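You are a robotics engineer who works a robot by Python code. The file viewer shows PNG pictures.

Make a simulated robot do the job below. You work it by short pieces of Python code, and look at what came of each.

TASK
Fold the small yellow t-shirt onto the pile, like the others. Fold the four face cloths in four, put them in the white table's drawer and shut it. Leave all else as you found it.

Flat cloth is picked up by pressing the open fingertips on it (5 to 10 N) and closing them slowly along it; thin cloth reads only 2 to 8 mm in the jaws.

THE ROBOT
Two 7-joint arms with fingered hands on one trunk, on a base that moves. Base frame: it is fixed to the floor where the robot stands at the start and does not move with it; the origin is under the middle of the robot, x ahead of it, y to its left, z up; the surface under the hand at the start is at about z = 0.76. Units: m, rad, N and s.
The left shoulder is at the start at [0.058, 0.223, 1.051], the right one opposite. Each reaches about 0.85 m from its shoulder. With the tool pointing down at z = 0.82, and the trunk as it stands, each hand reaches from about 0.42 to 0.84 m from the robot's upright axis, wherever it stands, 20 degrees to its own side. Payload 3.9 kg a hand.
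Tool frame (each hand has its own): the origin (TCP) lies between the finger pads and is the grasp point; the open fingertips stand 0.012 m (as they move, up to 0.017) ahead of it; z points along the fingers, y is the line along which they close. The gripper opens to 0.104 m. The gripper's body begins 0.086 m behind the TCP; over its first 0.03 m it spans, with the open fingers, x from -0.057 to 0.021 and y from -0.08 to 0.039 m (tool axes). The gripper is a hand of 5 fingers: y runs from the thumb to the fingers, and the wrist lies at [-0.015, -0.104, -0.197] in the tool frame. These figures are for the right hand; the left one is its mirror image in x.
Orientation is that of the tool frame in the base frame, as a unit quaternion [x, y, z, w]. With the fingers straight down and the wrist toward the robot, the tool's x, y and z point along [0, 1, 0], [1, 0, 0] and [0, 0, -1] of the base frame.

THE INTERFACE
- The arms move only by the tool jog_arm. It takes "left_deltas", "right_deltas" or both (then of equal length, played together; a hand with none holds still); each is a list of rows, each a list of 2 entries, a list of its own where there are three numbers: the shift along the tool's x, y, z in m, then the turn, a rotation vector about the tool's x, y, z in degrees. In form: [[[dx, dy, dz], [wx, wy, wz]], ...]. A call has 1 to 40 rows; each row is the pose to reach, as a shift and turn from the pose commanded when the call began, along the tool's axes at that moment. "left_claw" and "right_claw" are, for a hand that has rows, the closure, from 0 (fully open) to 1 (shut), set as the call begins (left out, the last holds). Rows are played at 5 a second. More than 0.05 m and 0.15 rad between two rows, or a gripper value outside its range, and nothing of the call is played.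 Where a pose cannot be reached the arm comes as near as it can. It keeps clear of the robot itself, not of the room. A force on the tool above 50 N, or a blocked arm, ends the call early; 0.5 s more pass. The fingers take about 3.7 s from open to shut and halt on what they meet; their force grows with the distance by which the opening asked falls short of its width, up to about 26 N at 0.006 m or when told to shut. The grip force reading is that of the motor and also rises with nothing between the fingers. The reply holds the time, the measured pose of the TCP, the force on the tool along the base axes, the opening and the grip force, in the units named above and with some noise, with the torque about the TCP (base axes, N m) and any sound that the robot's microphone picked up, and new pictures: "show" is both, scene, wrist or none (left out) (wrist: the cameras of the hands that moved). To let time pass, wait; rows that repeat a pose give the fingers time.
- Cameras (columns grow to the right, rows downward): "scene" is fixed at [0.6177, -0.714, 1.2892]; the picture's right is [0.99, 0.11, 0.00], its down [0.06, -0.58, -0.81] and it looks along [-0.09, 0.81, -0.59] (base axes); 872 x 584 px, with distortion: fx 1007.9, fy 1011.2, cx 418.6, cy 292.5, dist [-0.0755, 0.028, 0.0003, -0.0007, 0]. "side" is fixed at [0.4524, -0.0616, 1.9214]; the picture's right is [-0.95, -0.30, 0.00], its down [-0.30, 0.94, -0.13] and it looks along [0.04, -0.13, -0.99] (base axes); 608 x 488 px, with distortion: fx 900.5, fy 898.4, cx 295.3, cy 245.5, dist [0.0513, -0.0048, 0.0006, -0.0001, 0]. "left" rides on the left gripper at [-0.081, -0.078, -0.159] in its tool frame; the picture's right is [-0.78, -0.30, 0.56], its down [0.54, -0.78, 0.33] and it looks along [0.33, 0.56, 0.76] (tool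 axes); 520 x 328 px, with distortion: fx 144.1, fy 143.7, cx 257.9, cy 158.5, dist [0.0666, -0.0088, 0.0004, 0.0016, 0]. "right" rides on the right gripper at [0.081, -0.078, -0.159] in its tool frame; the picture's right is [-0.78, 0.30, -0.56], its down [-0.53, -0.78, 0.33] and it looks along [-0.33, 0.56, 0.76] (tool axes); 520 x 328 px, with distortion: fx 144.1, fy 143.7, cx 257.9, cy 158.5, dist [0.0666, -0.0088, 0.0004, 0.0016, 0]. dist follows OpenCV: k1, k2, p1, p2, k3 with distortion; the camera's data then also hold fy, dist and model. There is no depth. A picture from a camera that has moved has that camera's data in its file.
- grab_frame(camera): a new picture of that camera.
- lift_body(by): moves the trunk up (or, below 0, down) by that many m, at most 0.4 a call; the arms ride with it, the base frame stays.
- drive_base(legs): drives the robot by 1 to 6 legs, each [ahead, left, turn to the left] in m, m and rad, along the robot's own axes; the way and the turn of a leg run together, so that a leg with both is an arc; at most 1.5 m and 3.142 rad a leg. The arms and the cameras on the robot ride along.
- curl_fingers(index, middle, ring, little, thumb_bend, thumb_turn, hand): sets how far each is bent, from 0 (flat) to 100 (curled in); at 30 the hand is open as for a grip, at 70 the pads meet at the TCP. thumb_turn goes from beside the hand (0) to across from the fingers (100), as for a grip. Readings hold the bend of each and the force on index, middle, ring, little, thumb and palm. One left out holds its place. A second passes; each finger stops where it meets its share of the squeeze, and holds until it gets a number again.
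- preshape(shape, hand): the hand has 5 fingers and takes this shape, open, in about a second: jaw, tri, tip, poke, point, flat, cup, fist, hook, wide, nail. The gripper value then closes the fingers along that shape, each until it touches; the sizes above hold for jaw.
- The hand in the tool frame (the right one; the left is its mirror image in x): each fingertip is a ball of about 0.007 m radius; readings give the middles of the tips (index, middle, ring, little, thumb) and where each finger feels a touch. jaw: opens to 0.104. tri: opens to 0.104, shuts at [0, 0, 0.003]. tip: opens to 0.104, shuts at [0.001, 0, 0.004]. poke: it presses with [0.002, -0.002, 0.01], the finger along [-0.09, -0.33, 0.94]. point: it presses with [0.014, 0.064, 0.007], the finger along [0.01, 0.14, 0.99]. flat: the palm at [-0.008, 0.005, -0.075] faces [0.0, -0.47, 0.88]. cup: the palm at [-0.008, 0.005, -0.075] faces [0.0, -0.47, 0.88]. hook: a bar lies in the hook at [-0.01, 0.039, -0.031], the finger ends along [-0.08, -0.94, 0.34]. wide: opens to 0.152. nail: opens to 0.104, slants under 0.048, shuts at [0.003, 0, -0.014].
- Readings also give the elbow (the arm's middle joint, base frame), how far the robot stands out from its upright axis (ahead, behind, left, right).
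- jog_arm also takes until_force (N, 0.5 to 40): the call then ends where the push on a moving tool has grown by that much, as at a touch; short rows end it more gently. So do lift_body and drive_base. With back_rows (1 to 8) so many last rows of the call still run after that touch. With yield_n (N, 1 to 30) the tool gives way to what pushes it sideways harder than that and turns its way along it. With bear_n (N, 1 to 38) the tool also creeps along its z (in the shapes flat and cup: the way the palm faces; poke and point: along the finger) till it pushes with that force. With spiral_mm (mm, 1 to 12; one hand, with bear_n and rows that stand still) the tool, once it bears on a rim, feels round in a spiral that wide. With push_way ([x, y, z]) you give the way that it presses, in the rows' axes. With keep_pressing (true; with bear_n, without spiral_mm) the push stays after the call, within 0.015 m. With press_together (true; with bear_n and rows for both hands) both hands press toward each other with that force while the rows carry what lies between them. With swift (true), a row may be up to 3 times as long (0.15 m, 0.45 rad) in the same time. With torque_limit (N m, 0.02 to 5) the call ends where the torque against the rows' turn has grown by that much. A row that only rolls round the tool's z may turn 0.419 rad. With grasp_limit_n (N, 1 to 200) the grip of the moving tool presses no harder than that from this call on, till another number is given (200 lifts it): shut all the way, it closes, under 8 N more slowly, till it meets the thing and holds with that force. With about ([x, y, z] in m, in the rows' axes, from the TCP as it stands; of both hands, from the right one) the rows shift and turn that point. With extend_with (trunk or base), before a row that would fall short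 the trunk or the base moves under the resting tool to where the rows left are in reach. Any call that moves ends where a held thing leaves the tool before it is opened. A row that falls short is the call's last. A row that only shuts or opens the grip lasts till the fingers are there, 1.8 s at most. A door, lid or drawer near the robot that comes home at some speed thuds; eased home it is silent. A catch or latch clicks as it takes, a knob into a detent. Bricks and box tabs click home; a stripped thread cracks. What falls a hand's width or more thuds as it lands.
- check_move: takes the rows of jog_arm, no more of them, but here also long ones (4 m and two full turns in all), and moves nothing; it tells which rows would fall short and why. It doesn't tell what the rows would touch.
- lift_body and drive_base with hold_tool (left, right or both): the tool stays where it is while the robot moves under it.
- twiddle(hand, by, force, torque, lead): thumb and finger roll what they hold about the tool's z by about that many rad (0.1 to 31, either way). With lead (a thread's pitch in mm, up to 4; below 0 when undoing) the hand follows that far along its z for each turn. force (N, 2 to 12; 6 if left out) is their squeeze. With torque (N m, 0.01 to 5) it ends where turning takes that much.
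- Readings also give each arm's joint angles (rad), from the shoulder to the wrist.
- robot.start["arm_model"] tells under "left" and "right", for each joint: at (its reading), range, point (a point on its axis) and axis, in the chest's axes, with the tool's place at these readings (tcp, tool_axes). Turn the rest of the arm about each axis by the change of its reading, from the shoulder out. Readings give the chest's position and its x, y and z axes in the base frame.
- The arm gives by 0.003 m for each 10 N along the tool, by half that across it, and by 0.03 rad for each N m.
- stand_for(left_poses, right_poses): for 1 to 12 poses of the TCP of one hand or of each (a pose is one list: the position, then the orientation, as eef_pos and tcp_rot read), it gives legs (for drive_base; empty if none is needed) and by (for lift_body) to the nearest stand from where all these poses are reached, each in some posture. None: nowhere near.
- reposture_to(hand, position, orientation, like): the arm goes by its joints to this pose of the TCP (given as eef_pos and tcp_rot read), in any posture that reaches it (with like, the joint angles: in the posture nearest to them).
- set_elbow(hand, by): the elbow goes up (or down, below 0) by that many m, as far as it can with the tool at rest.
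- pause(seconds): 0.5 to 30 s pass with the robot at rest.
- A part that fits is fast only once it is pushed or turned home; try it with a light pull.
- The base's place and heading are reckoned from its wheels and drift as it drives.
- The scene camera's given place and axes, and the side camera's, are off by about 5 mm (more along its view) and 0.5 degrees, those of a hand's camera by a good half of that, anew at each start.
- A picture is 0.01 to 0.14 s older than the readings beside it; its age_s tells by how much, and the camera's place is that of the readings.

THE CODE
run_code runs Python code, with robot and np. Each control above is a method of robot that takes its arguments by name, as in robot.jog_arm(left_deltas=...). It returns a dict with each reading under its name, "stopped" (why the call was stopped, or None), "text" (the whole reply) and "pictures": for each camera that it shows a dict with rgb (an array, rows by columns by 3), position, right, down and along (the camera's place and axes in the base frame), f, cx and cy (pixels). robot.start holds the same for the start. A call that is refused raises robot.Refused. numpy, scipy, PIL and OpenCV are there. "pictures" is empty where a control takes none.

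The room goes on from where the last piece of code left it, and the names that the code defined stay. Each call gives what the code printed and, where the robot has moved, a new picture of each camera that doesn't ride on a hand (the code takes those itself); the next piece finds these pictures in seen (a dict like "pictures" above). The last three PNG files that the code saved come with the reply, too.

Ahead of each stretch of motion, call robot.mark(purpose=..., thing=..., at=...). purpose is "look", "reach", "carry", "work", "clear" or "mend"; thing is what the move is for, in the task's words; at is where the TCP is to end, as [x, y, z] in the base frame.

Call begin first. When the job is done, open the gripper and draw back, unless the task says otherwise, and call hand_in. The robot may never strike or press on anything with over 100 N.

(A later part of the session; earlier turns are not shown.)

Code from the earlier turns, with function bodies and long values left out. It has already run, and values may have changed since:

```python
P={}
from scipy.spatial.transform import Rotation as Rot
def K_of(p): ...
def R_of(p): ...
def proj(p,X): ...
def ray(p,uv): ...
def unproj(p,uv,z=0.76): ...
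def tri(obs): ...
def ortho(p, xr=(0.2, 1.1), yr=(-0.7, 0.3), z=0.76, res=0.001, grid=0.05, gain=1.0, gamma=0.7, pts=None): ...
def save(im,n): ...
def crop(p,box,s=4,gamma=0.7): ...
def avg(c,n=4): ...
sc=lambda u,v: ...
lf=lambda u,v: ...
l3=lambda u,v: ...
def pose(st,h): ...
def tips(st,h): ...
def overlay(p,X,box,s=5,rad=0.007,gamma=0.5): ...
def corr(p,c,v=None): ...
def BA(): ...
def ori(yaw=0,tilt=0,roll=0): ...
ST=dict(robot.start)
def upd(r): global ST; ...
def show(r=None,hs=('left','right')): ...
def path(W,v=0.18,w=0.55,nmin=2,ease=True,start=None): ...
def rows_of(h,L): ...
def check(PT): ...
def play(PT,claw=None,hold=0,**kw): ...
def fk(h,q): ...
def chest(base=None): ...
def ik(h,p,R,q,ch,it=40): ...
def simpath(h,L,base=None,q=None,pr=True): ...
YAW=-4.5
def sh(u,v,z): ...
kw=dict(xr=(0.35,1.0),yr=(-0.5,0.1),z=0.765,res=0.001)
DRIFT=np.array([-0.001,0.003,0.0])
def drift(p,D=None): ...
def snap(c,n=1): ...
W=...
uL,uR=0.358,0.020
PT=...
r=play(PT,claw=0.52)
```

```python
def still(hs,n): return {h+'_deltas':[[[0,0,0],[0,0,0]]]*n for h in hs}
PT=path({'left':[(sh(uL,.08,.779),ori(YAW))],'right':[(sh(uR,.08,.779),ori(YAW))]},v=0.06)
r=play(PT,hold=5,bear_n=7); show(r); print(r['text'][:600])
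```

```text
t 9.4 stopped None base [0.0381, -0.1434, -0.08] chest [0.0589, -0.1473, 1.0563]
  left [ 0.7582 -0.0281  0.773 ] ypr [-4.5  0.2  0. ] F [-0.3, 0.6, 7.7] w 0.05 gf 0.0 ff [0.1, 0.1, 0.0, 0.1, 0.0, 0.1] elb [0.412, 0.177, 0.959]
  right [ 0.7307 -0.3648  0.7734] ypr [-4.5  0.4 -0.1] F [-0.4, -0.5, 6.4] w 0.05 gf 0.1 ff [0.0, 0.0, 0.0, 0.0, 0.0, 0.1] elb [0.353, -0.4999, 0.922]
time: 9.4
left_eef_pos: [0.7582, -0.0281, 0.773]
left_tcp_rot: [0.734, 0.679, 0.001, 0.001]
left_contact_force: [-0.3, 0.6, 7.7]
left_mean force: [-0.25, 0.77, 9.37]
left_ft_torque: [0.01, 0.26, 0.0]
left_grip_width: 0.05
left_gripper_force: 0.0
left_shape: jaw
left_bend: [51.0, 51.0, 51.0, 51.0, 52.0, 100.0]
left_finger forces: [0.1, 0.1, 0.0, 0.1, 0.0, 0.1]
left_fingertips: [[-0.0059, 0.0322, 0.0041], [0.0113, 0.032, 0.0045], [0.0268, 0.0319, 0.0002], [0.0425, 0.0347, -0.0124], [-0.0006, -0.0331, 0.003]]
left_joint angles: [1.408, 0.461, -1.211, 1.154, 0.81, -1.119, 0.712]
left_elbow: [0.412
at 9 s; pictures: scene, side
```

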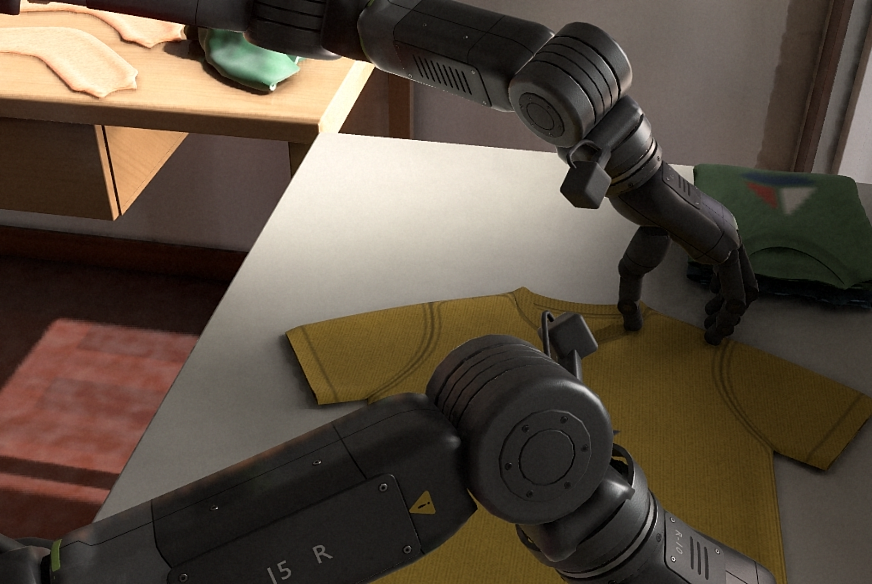

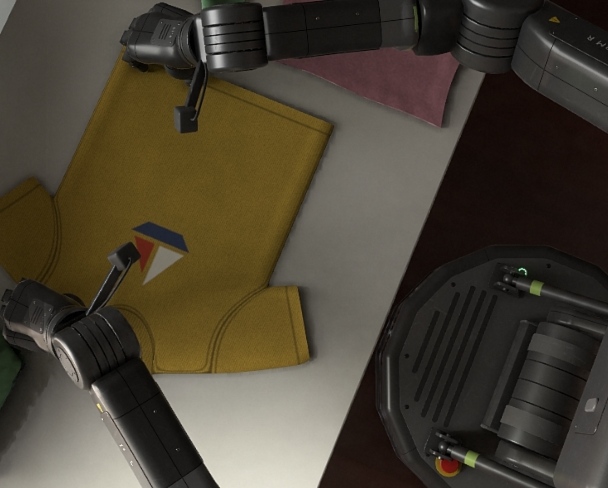

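```python
print(ST['right_ft_torque'])
def lever(h):
    F=np.array(ST[h+'_contact_force']); M=np.array(ST[h+'_ft_torque']); p,R=pose(ST,h)
    r_=np.cross(F,M)/max(F@F,1e-3); return np.round(R.inv().apply(r_),3)
robot.mark(purpose='work',thing='small yellow t-shirt',at=list(sh(uL,.08,.772)))
PT={h:[(pose(ST,h)[0],ori(YAW,-1.3))]*3 for h in('left','right')}
r=play(PT,bear_n=7); show(r); print(lever('left'),lever('right'))
```

```text
[-0.04, 0.01, -0.02]
t 10.5 stopped None base [0.0381, -0.1434, -0.08] chest [0.0588, -0.1473, 1.0565]
  left [ 0.759  -0.0283  0.7733] ypr [-4.5 -0.6 -0.2] F [-0.6, 0.3, 7.1] w 0.0488 gf 0.0 ff [0.1, 0.0, 0.0, 0.0, 0.0, 0.0] elb [0.413, 0.174, 0.96]
  right [ 0.7311 -0.3648  0.7739] ypr [-4.5 -1.  -0.2] F [-0.4, -0.6, 6.3] w 0.0492 gf 0.1 ff [0.0, 0.0, 0.0, 0.1, 0.0, 0.0] elb [0.356, -0.496, 0.925]
[-0.007  0.024 -0.003] [-0.013  0.022 -0.   ]
at 11 s; pictures: scene, side
```

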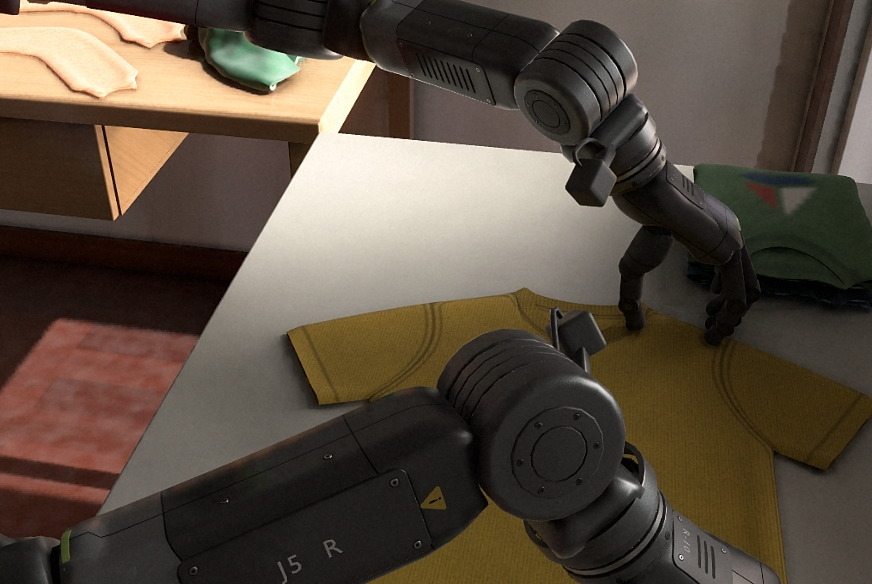

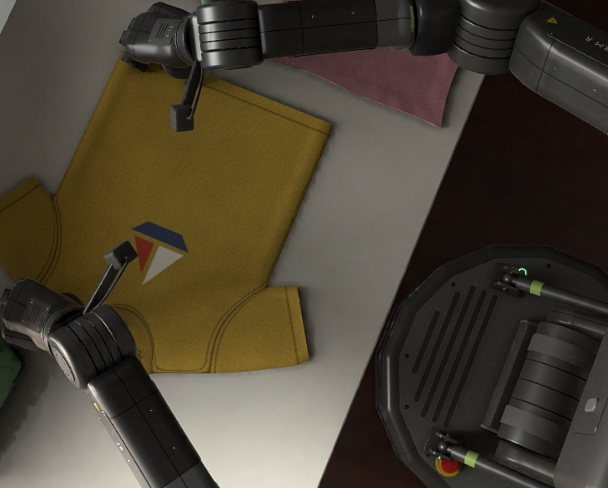

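```python
PT={h:[(pose(ST,h)[0],ori(YAW,-0.4))]*11 for h in('left','right')}
r=play(PT,claw=1,bear_n=7); show(r); print(lever('left'),lever('right'))
def hands(box=None,s=2,n=1,name='a'):
    ims=[]
    for c in ['left','right']:
        P[c]=snap(c,n)
        b=(0,0,520,328) if box is None else (box if c=='left' else (520-box[2],box[1],520-box[0],box[3]))
        ims.append(crop(P[c],b,s))
    save(np.vstack(ims) if box is None else np.hstack(ims),name)
hands((190,110,350,280),5,2)
print(r['text'])
```

```text
t 13.4 stopped None base [0.0381, -0.1434, -0.08] chest [0.0588, -0.1474, 1.0564]
  left [ 0.7583 -0.0288  0.7736] ypr [-4.6 -1.  -0. ] F [-0.8, -1.4, 7.4] w 0.0 gf 25.9 ff [0.1, 0.0, 0.0, 0.1, 0.0, 0.0] elb [0.413, 0.174, 0.961]
  right [ 0.7308 -0.3643  0.7738] ypr [-4.3 -0.9  0.4] F [0.3, 1.3, 6.6] w 0.0 gf 25.9 ff [0.1, 0.0, 0.0, 0.0, 0.1, 0.0] elb [0.355, -0.497, 0.924]
[ 0.001  0.    -0.   ] [-0.001 -0.007 -0.   ]
time: 13.4
left_eef_pos: [0.7583, -0.0288, 0.7736]
left_tcp_rot: [0.735, 0.678, -0.006, -0.006]
left_contact_force: [-0.8, -1.4, 7.4]
left_mean force: [0.95, -0.5, 7.14]
left_ft_torque: [0.01, 0.0, -0.01]
left_grip_width: 0.0
left_gripper_force: 25.9
left_shape: jaw
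left_bend: [70.0, 71.0, 72.0, 72.0, 70.0, 100.0]
left_finger forces: [0.1, 0.0, 0.0, 0.1, 0.0, 0.0]
left_fingertips: [[-0.0056, 0.0048, 0.0038], [0.0122, 0.0024, 0.0042], [0.0277, -0.0002, 0.0013], [0.043, 0.0023, -0.0122], [0.0013, -0.011, 0.0042]]
left_joint angles: [1.415, 0.449, -1.208, 1.129, 0.829, -1.131, 0.689]
left_elbow: [0.413, 0.174, 0.961]
right_eef_pos: [0.7308, -0.3643, 0.7738]
right_tcp_rot: [0.733, 0.68, -0.003, -0.008]
right_contact_force: [0.3, 1.3, 6.6]
right_mean force: [1.15, 0.21, 6.94]
right_ft_torque: [0.0, 0.05, 0.02]
right_grip_width: 0.0
right_gripper_force: 25.9
right_shape: jaw
right_bend: [70.0, 71.0, 72.0, 72.0, 69.0, 100.0]
right_finger forces: [0.1, 0.0, 0.0, 0.0, 0.1, 0.0]
right_fingertips: [[0.006, 0.0046, 0.0037], [-0.0108, 0.0029, 0.0037], [-0.0268, -0.0001, 0.001], [-0.043, 0.0008, -0.0115], [0.0002, -0.0115, 0.0039]]
right_joint angles: [1.285, 0.365, -0.927, 1.131, 0.644, -1.234, 0.586]
right_elbow: [0.355, -0.497, 0.924]
left joints allow a turn about the tool's z of: [1.047, -1.222]
right joints allow a turn about the tool's z of: [1.222, -1.047]
trunk travel left (down, up): [-0.175, 0.216]
robot x, y, heading: [0.0381, -0.1434, -0.08]
stands out: [0.75, 0.42, 0.43, 0.4]
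chest position: [0.0588, -0.1474, 1.0564]
chest axes: [[0.9826, -0.0787, -0.1683], [0.0798, 0.9968, 0.0], [0.1677, -0.0135, 0.9857]]
at 14 s; pictures: scene, side, a.png
```

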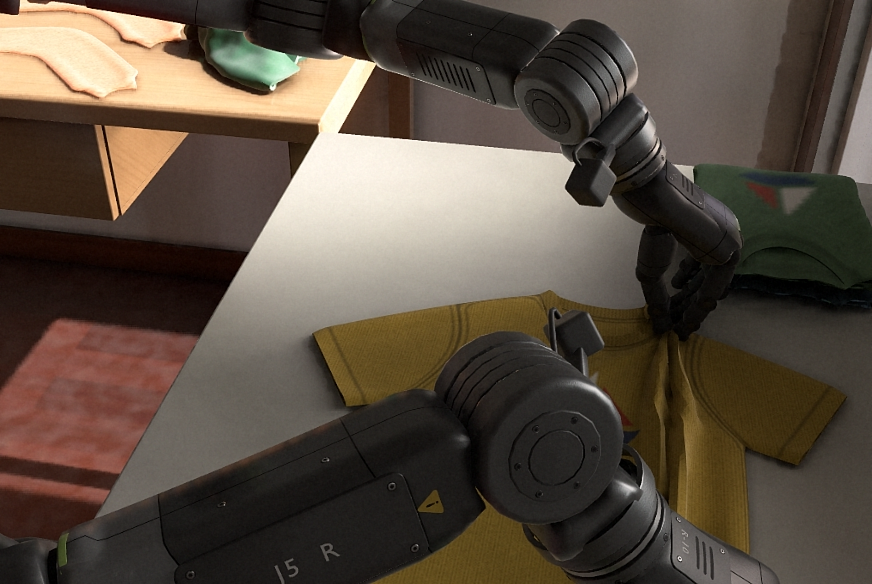

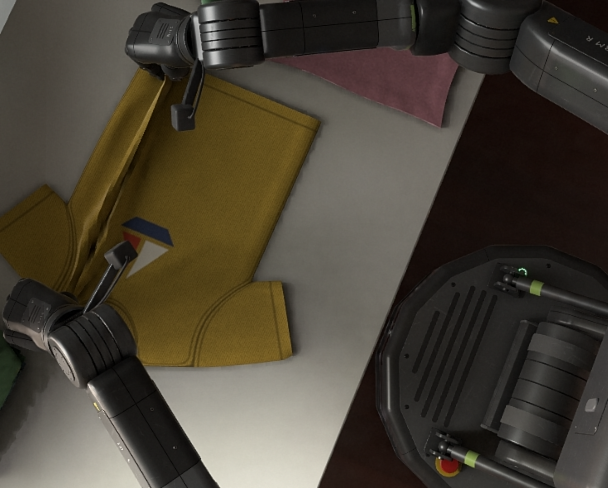

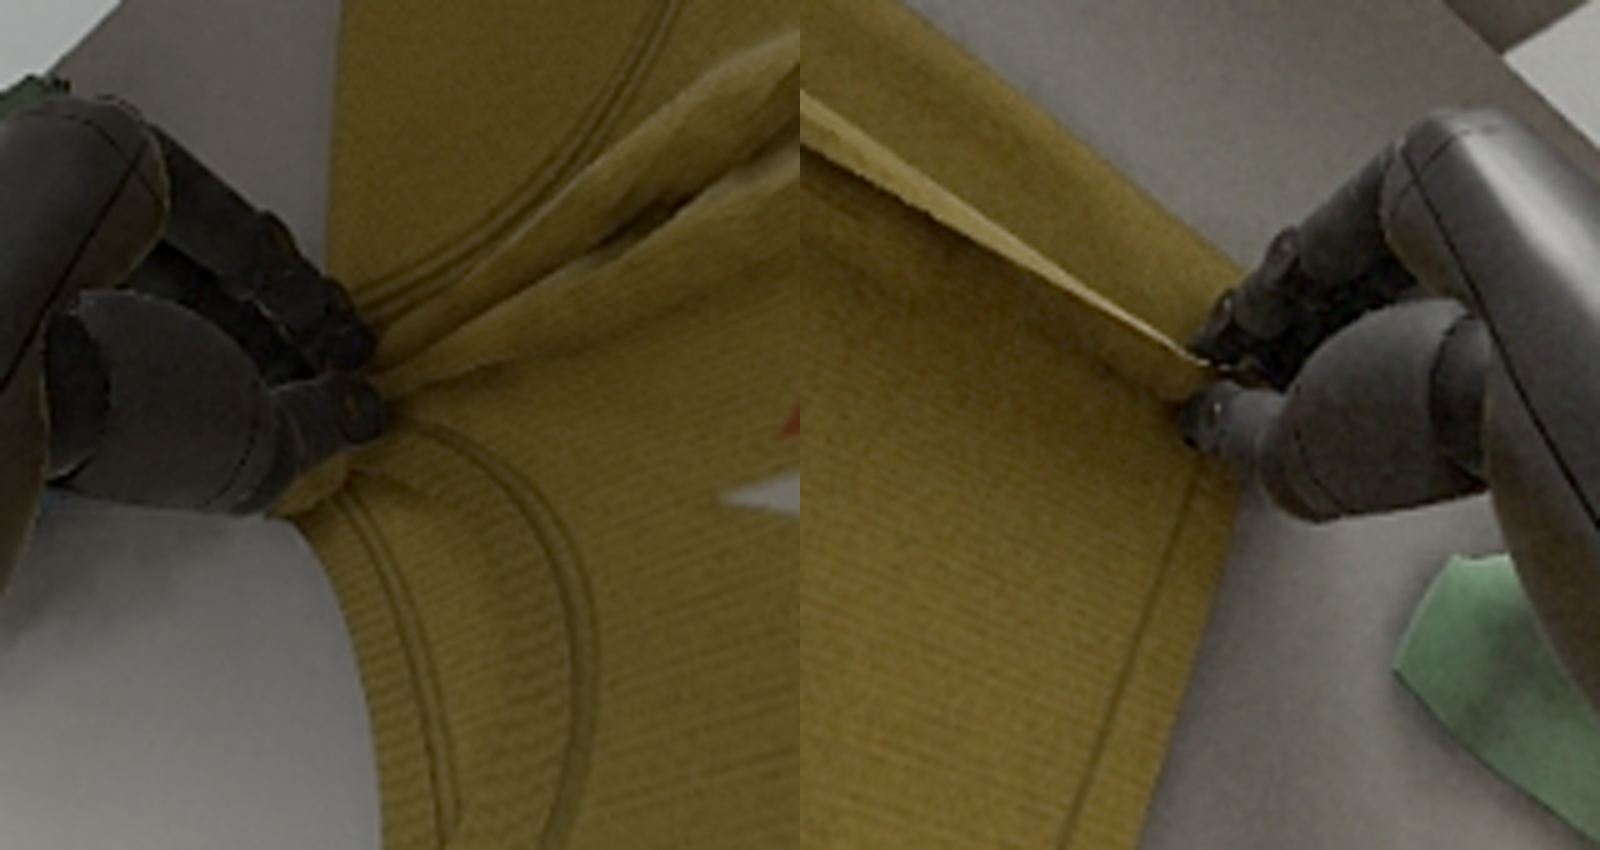

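```python
robot.mark(purpose='work',thing='small yellow t-shirt',at=list(sh(uL,.17,1.10)))
W={h:[(sh(u,.08,.82),ori(YAW,3)),(sh(u,.105,.95),ori(YAW,20))] for h,u in [('left',uL),('right',uR)]}
r=play(path(W,v=0.12)); show(r)
hands(n=1)
```

```text
t 16.4 stopped None base [0.0381, -0.1434, -0.08] chest [0.0604, -0.1473, 1.0576]
  left [ 0.7816 -0.0295  0.9451] ypr [-4.6 20.   0.1] F [0.2, -0.7, -0.3] w 0.0 gf 26.1 ff [0.0, 0.1, 0.1, 0.0, 0.1, 0.1] elb [0.411, 0.205, 1.008]
  right [ 0.7557 -0.3671  0.9456] ypr [-4.5 20.  -0.4] F [0.0, 0.4, -0.2] w 0.0 gf 26.1 ff [0.0, 0.1, 0.0, 0.1, 0.0, 0.1] elb [0.359, -0.522, 0.969]
at 17 s; pictures: scene, side, a.png
```

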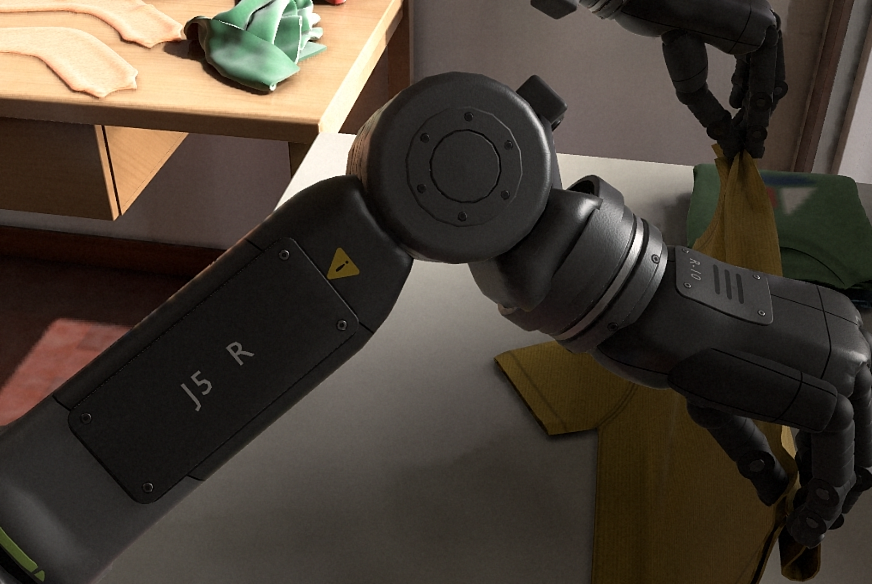

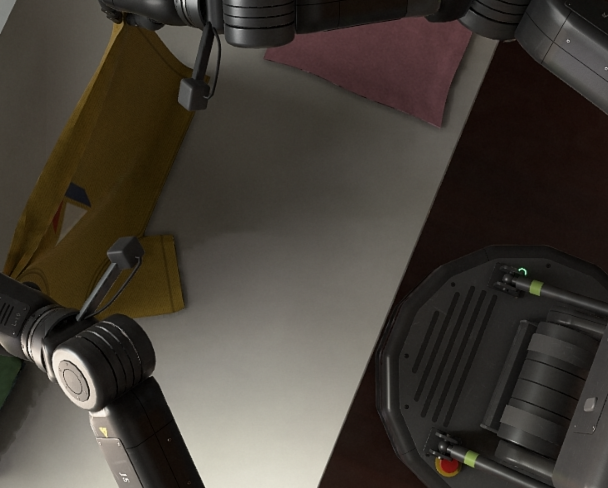

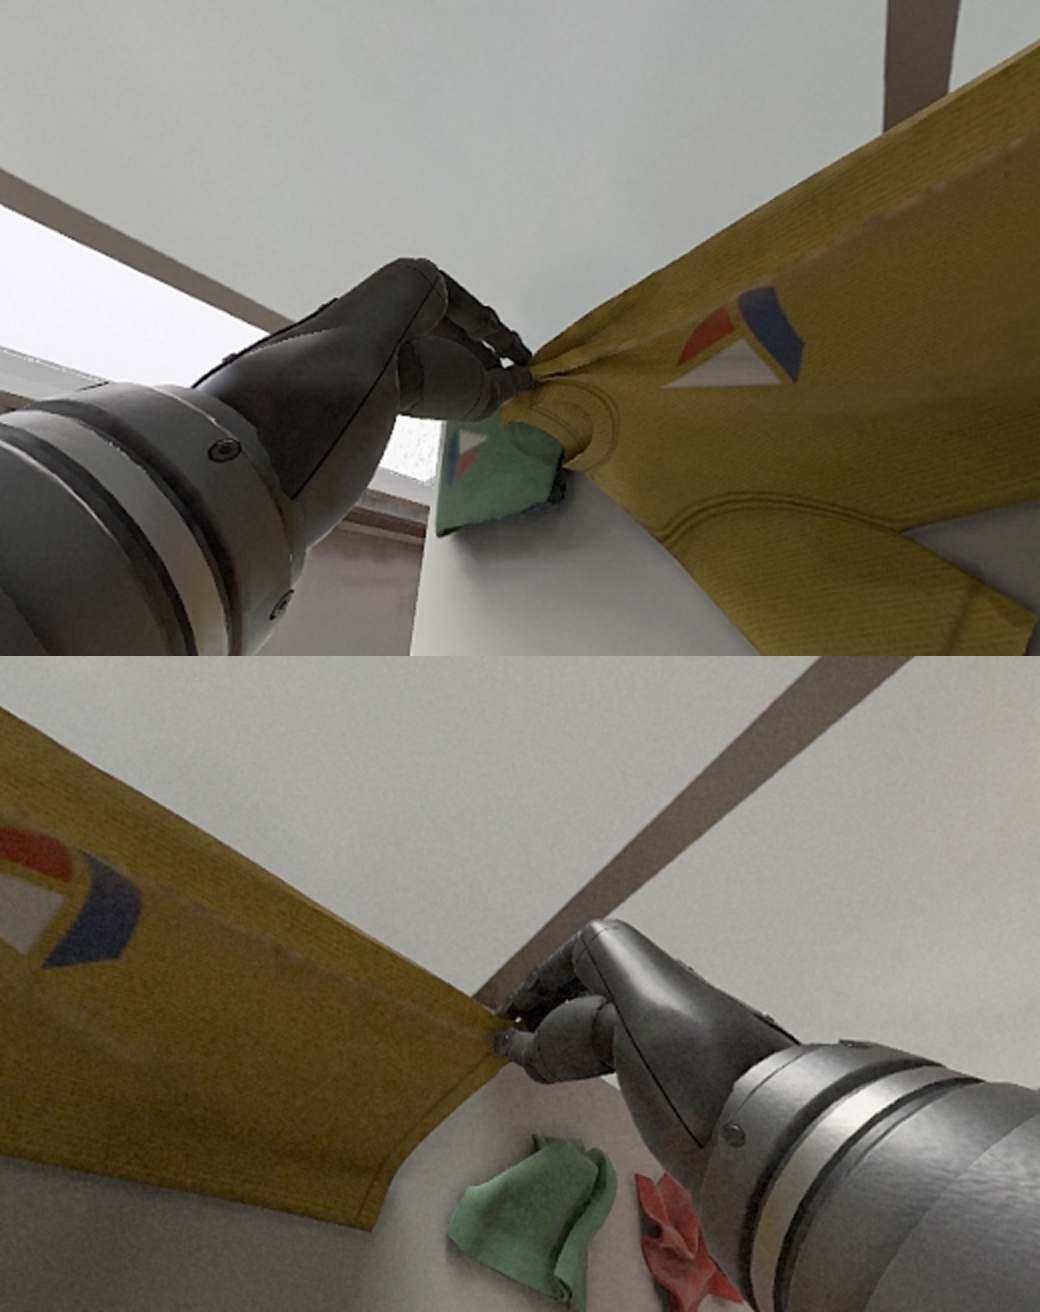

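```python
P_green1=P['right']
W={h:[(sh(u,.185,1.085),ori(YAW,42))] for h,u in [('left',uL+.001),('right',uR-.002)]}
r=play(path(W,v=0.12)); show(r)
hands(n=1)
```

```text
t 19.7 stopped None base [0.0381, -0.1434, -0.08] chest [0.0608, -0.1474, 1.058]
  left [ 0.8626 -0.0355  1.0845] ypr [-4.5 42.   0.1] F [0.0, -1.0, -0.2] w 0.0 gf 25.8 ff [0.0, 0.0, 0.0, 0.0, 0.1, 0.0] elb [0.428, 0.167, 1.051]
  right [ 0.8354 -0.3755  1.0842] ypr [-4.5 42.   0.2] F [-0.2, 0.4, -0.4] w 0.0 gf 26.3 ff [0.0, 0.0, 0.1, 0.0, 0.0, 0.0] elb [0.382, -0.493, 1.019]
at 20 s; pictures: scene, side, a.png
```

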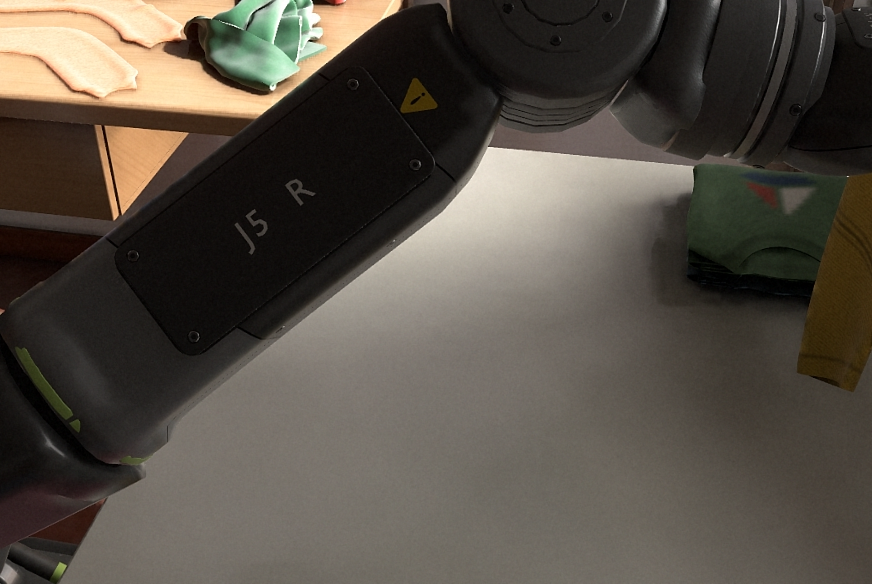

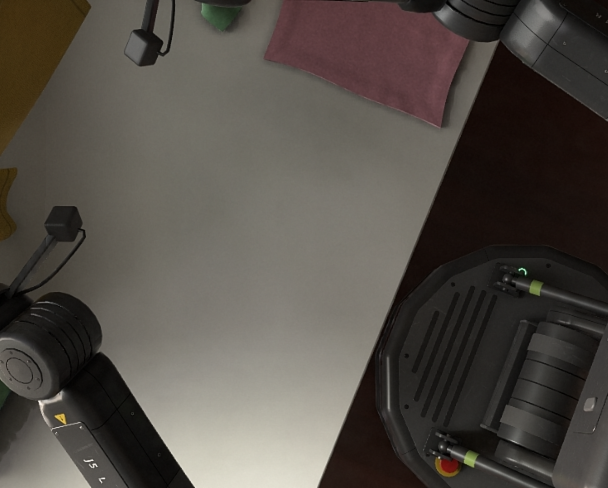

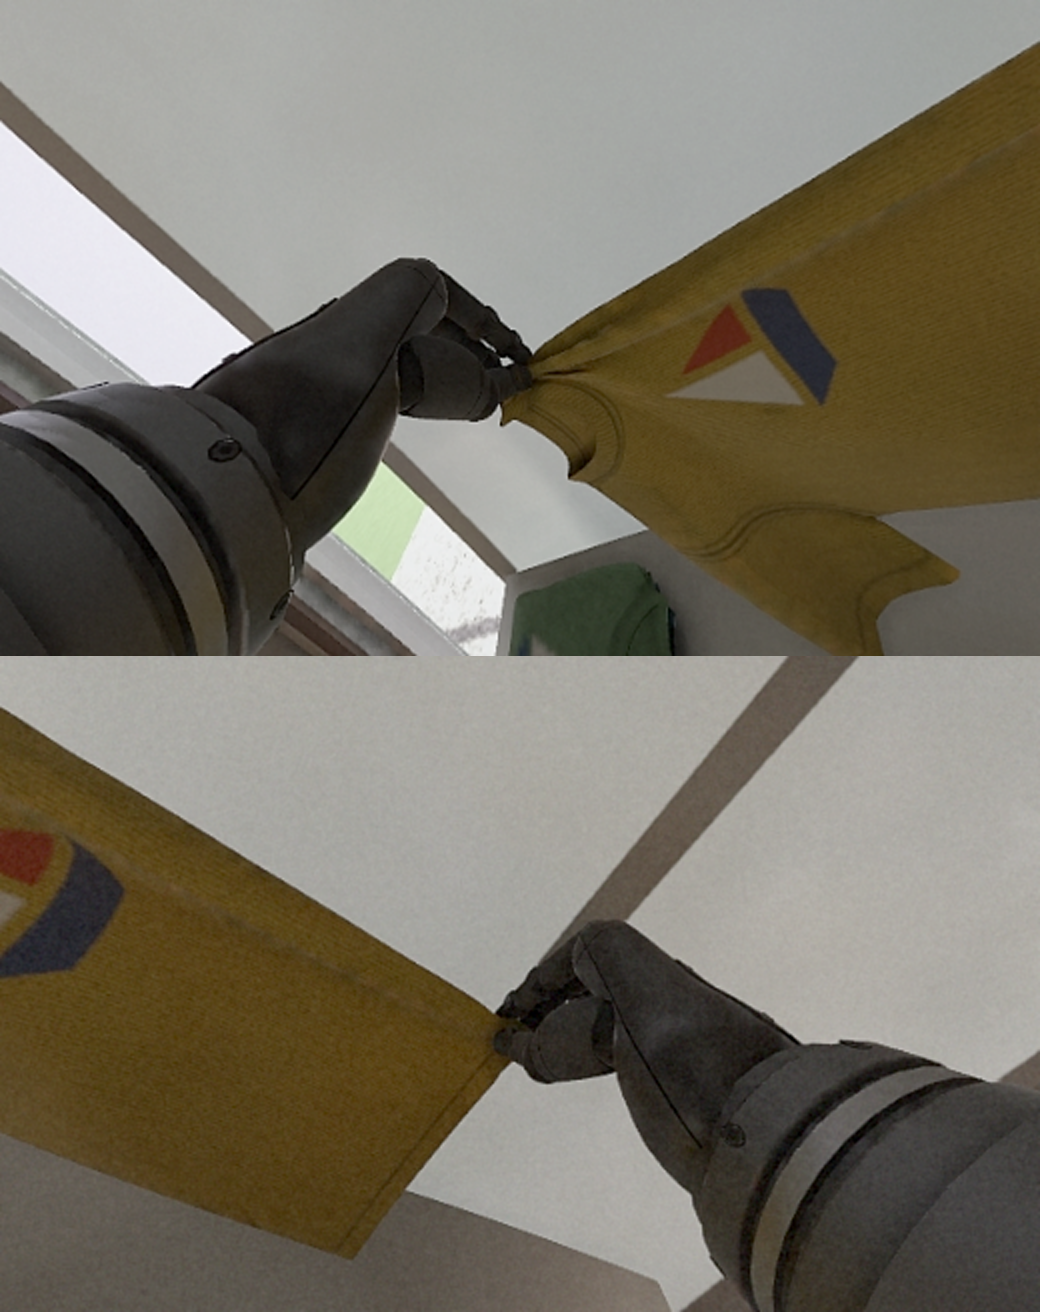

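```python
robot.mark(purpose='work',thing='small yellow t-shirt',at=list(sh(uL,-.17,.78)))
HU=[('left',uL+.001),('right',uR-.002)]
W={h:[(sh(u,.13,1.05),ori(YAW,42)),(sh(u,0.03,.97),ori(YAW,40)),(sh(u,-.10,.855),ori(YAW,35)),(sh(u,-.175,.78),ori(YAW,25))] for h,u in HU}
print(check(path(W)))
W={h:L[:2] for h,L in W.items()}
r=play(path(W,v=0.12)); show(r)
hands(n=1)
```

```text
every row is in reach
t 22.7 stopped None base [0.0381, -0.1434, -0.08] chest [0.0601, -0.1473, 1.0562]
  left [ 0.7067 -0.0222  0.97  ] ypr [-4.2 40.1 -0.2] F [0.1, -0.7, 0.0] w 0.0 gf 25.9 ff [0.1, 0.0, 0.0, 0.1, 0.0, 0.0] elb [0.366, 0.269, 0.975]
  right [ 0.6804 -0.3623  0.97  ] ypr [-4.7 40.2  0.3] F [0.1, 0.4, -0.2] w 0.0 gf 25.8 ff [0.0, 0.1, 0.0, 0.0, 0.1, 0.0] elb [0.302, -0.575, 0.92]
at 23 s; pictures: scene, side, a.png
```

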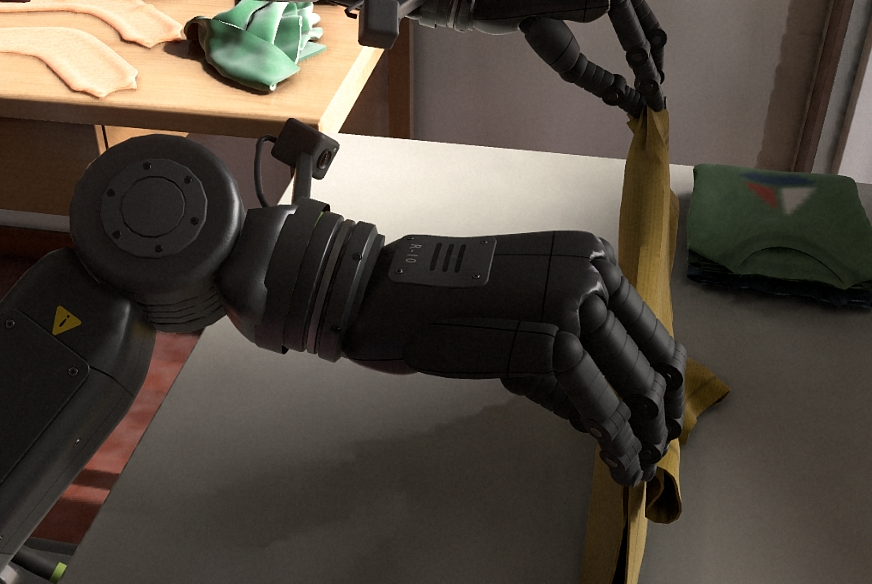

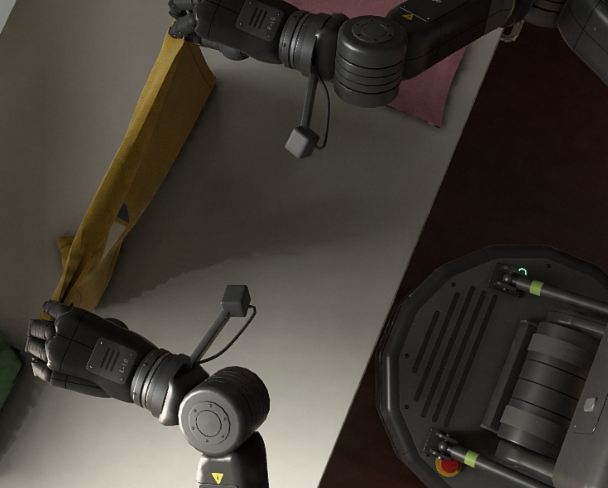

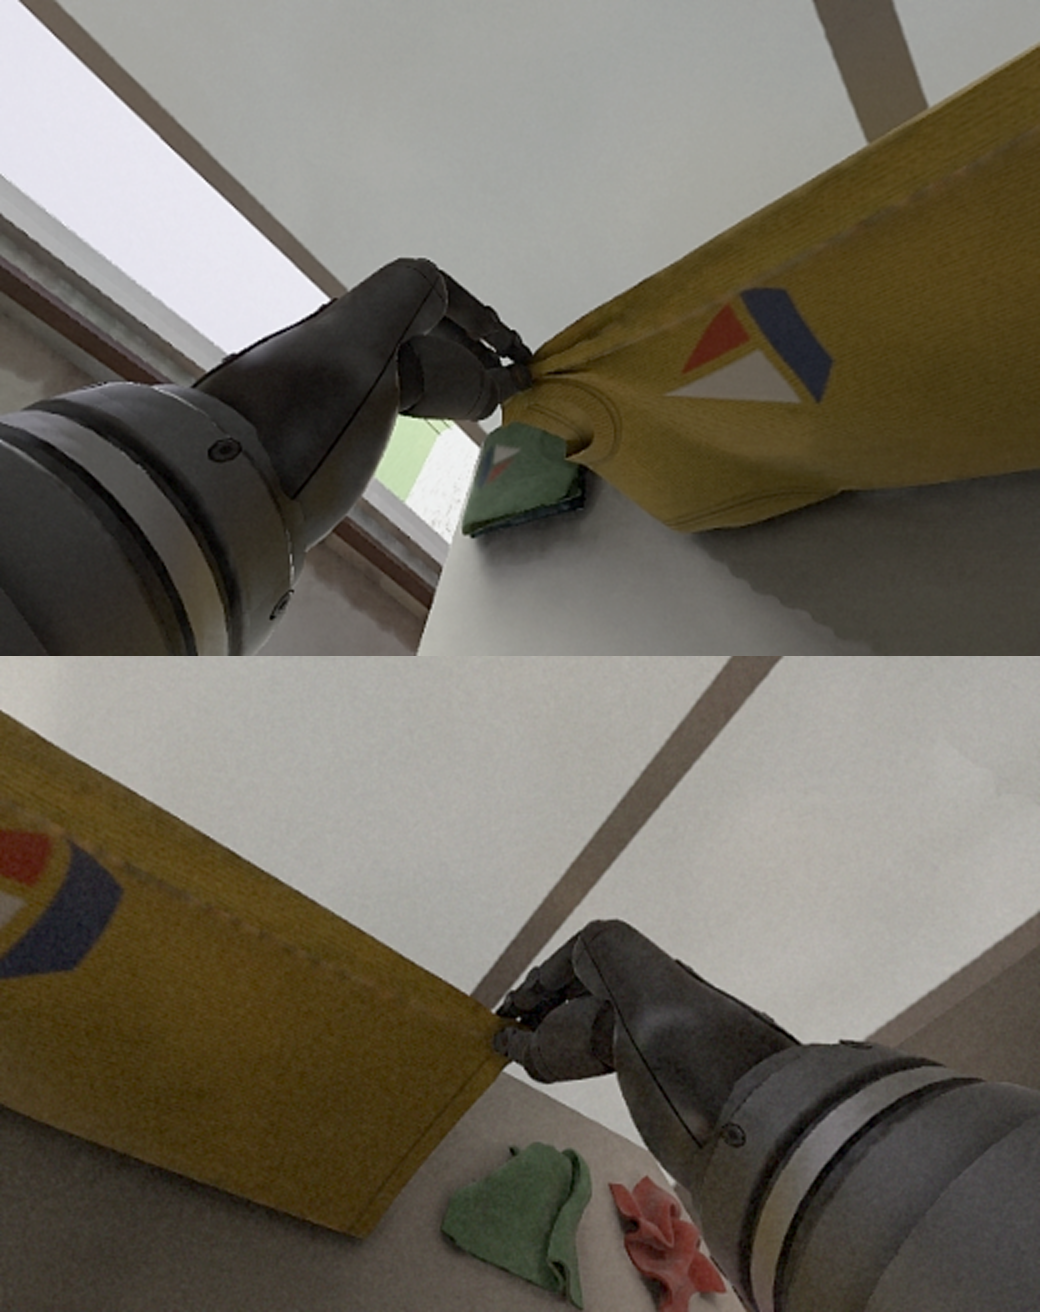

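```python
P_green2=P['right']
W={h:[(sh(u,-.025,.93),ori(YAW,38)),(sh(u,-.115,.845),ori(YAW,33)),(sh(u,-.185,.782),ori(YAW,25))] for h,u in HU}
PT=path(W,v=0.11); print(check(PT))
r=play(PT); show(r)
hands(n=1)
```

```text
every row is in reach
t 27.4 stopped None base [0.0381, -0.1434, -0.08] chest [0.0576, -0.1471, 1.0577]
  left [ 0.4936 -0.0047  0.7822] ypr [-4.7 24.8  0.2] F [0.1, -1.4, 0.4] w 0.0 gf 26.3 ff [0.1, 0.0, 0.0, 0.1, 0.1, 0.0] elb [0.273, 0.324, 0.913]
  right [ 0.4665 -0.3469  0.7827] ypr [-4.4 25.  -0.4] F [0.1, 1.0, 0.5] w 0.0 gf 25.9 ff [0.0, 0.1, 0.0, 0.0, 0.0, 0.0] elb [0.17, -0.62, 0.856]
at 27 s; pictures: scene, side, a.png
```

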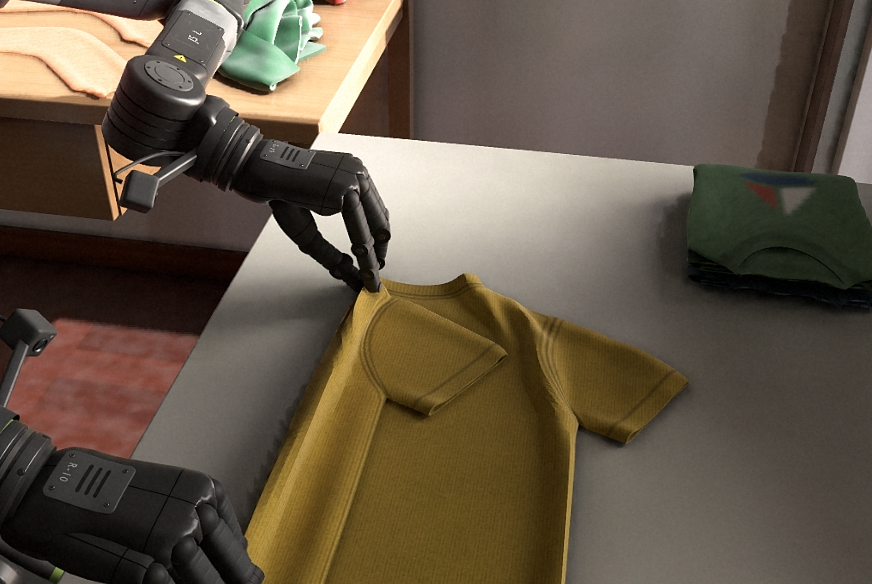

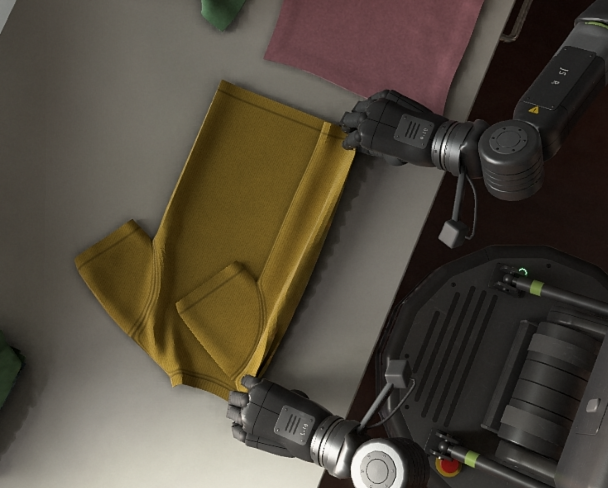

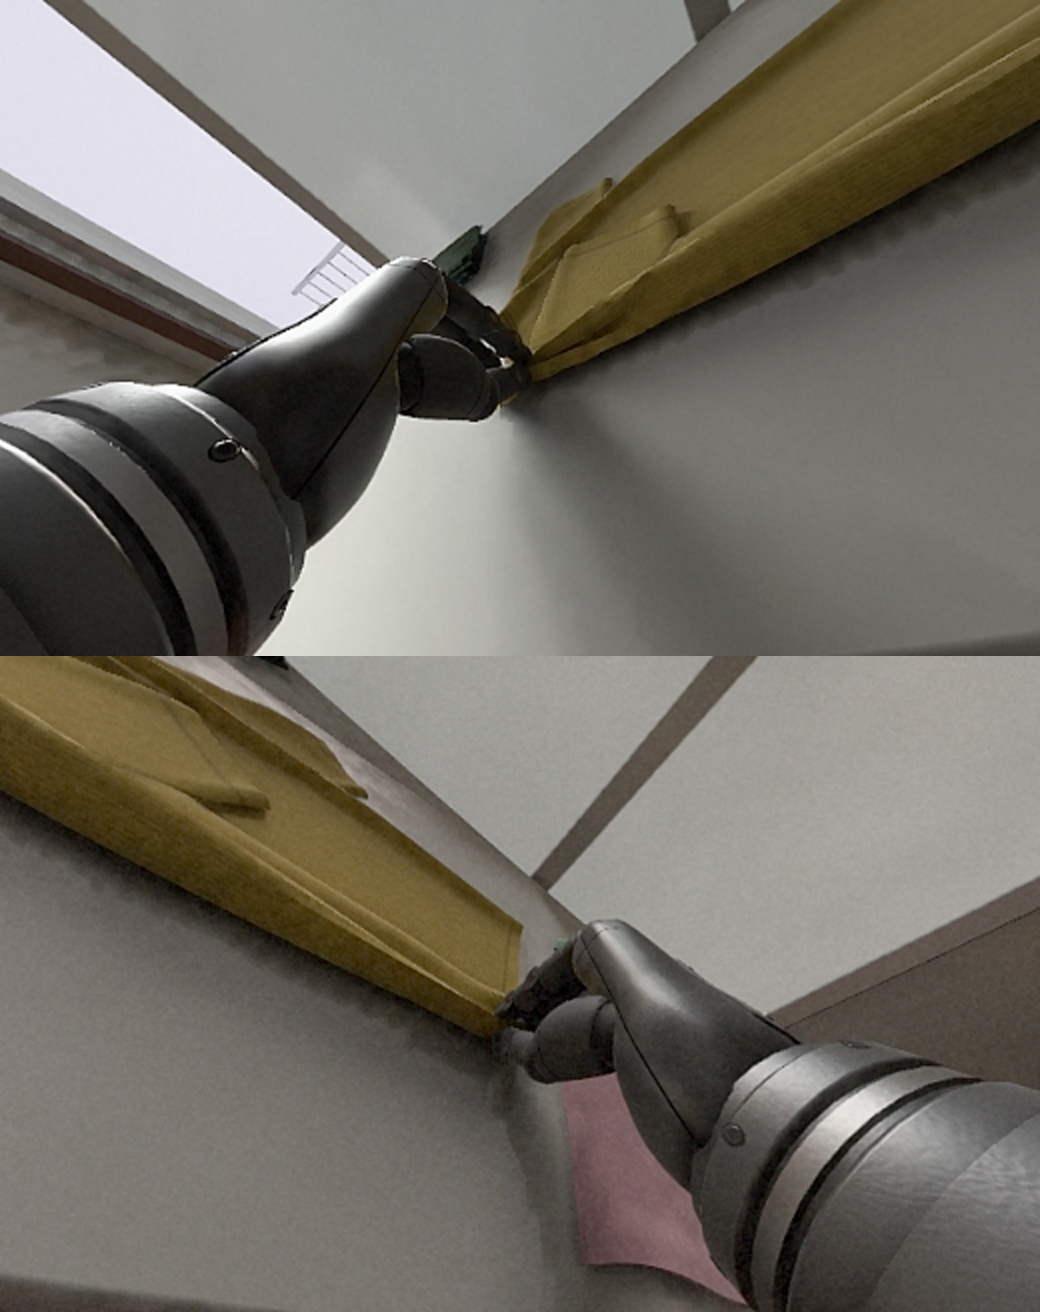

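```python
robot.mark(purpose='clear',thing='small yellow t-shirt',at=list(sh(uL,-.19,.86)))
W={h:[(sh(u,-.189,.785),ori(YAW,23))] for h,u in HU}
r=play(path(W,nmin=4,ease=False),claw=0.72); show(r)
W={h:[(sh(u,-.200,.81),ori(YAW,20)),(sh(u,-.17,.87),ori(YAW,12))] for h,u in HU}
r=play(path(W,v=0.1),claw=0.62); show(r)
hands(n=1)
def both(xr=(0.35,1.0),yr=(-0.5,0.1),z=0.767,res=0.001,cams=('scene','side'),name='b',pts=None,n=1,**kw):
    ims=[]
    for c in cams:
        P[c]=snap(c,n); ims.append(ortho(P[c],xr,yr,z,res,pts=pts,**kw))
    save(np.hstack(ims),name)
both(xr=(0.4,0.85),yr=(-0.42,0.08),res=0.0007)
```

```text
t 28.7 stopped None base [0.0381, -0.1434, -0.08] chest [0.0576, -0.1471, 1.0577]
  left [ 0.4894 -0.0061  0.7855] ypr [-4.5 23.  -0.1] F [0.1, -0.2, 0.0] w 0.0288 gf 0.1 ff [0.0, 0.0, 0.0, 0.0, 0.0, 0.0] elb [0.276, 0.323, 0.915]
  right [ 0.4625 -0.3461  0.785 ] ypr [-4.6 22.9  0.1] F [0.2, -0.3, 0.1] w 0.0292 gf 0.1 ff [0.0, 0.0, 0.0, 0.0, 0.1, 0.0] elb [0.174, -0.619, 0.857]
t 29.5 stopped None base [0.0381, -0.1434, -0.08] chest [0.0577, -0.1472, 1.0577]
  left [ 0.4842 -0.0056  0.7961] ypr [-4.7 21.7  0.2] F [0.2, 0.3, 0.0] w 0.038 gf 0.1 ff [0.0, 0.1, 0.0, 0.0, 0.0, 0.0] elb [0.28, 0.322, 0.919]
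  right [ 0.4561 -0.3454  0.7976] ypr [-4.6 21.5  0.1] F [0.0, -0.3, 0.0] w 0.0376 gf 0.1 ff [0.0, 0.0, 0.1, 0.1, 0.0, 0.0] elb [0.181, -0.619, 0.86]
  >> left hand out of reach, approached as far as the arm can: row 2 (row 2: joint 4 at its end (1 is at the shoulder); short by 0.009 m and 0.017 rad)
  >> right hand out of reach, approached as far as the arm can: row 2 (row 2: joint 4 at its end (1 is at the shoulder); short by 0.007 m and 0.017 rad)
at 29 s; pictures: scene, side, a.png, b.png
```

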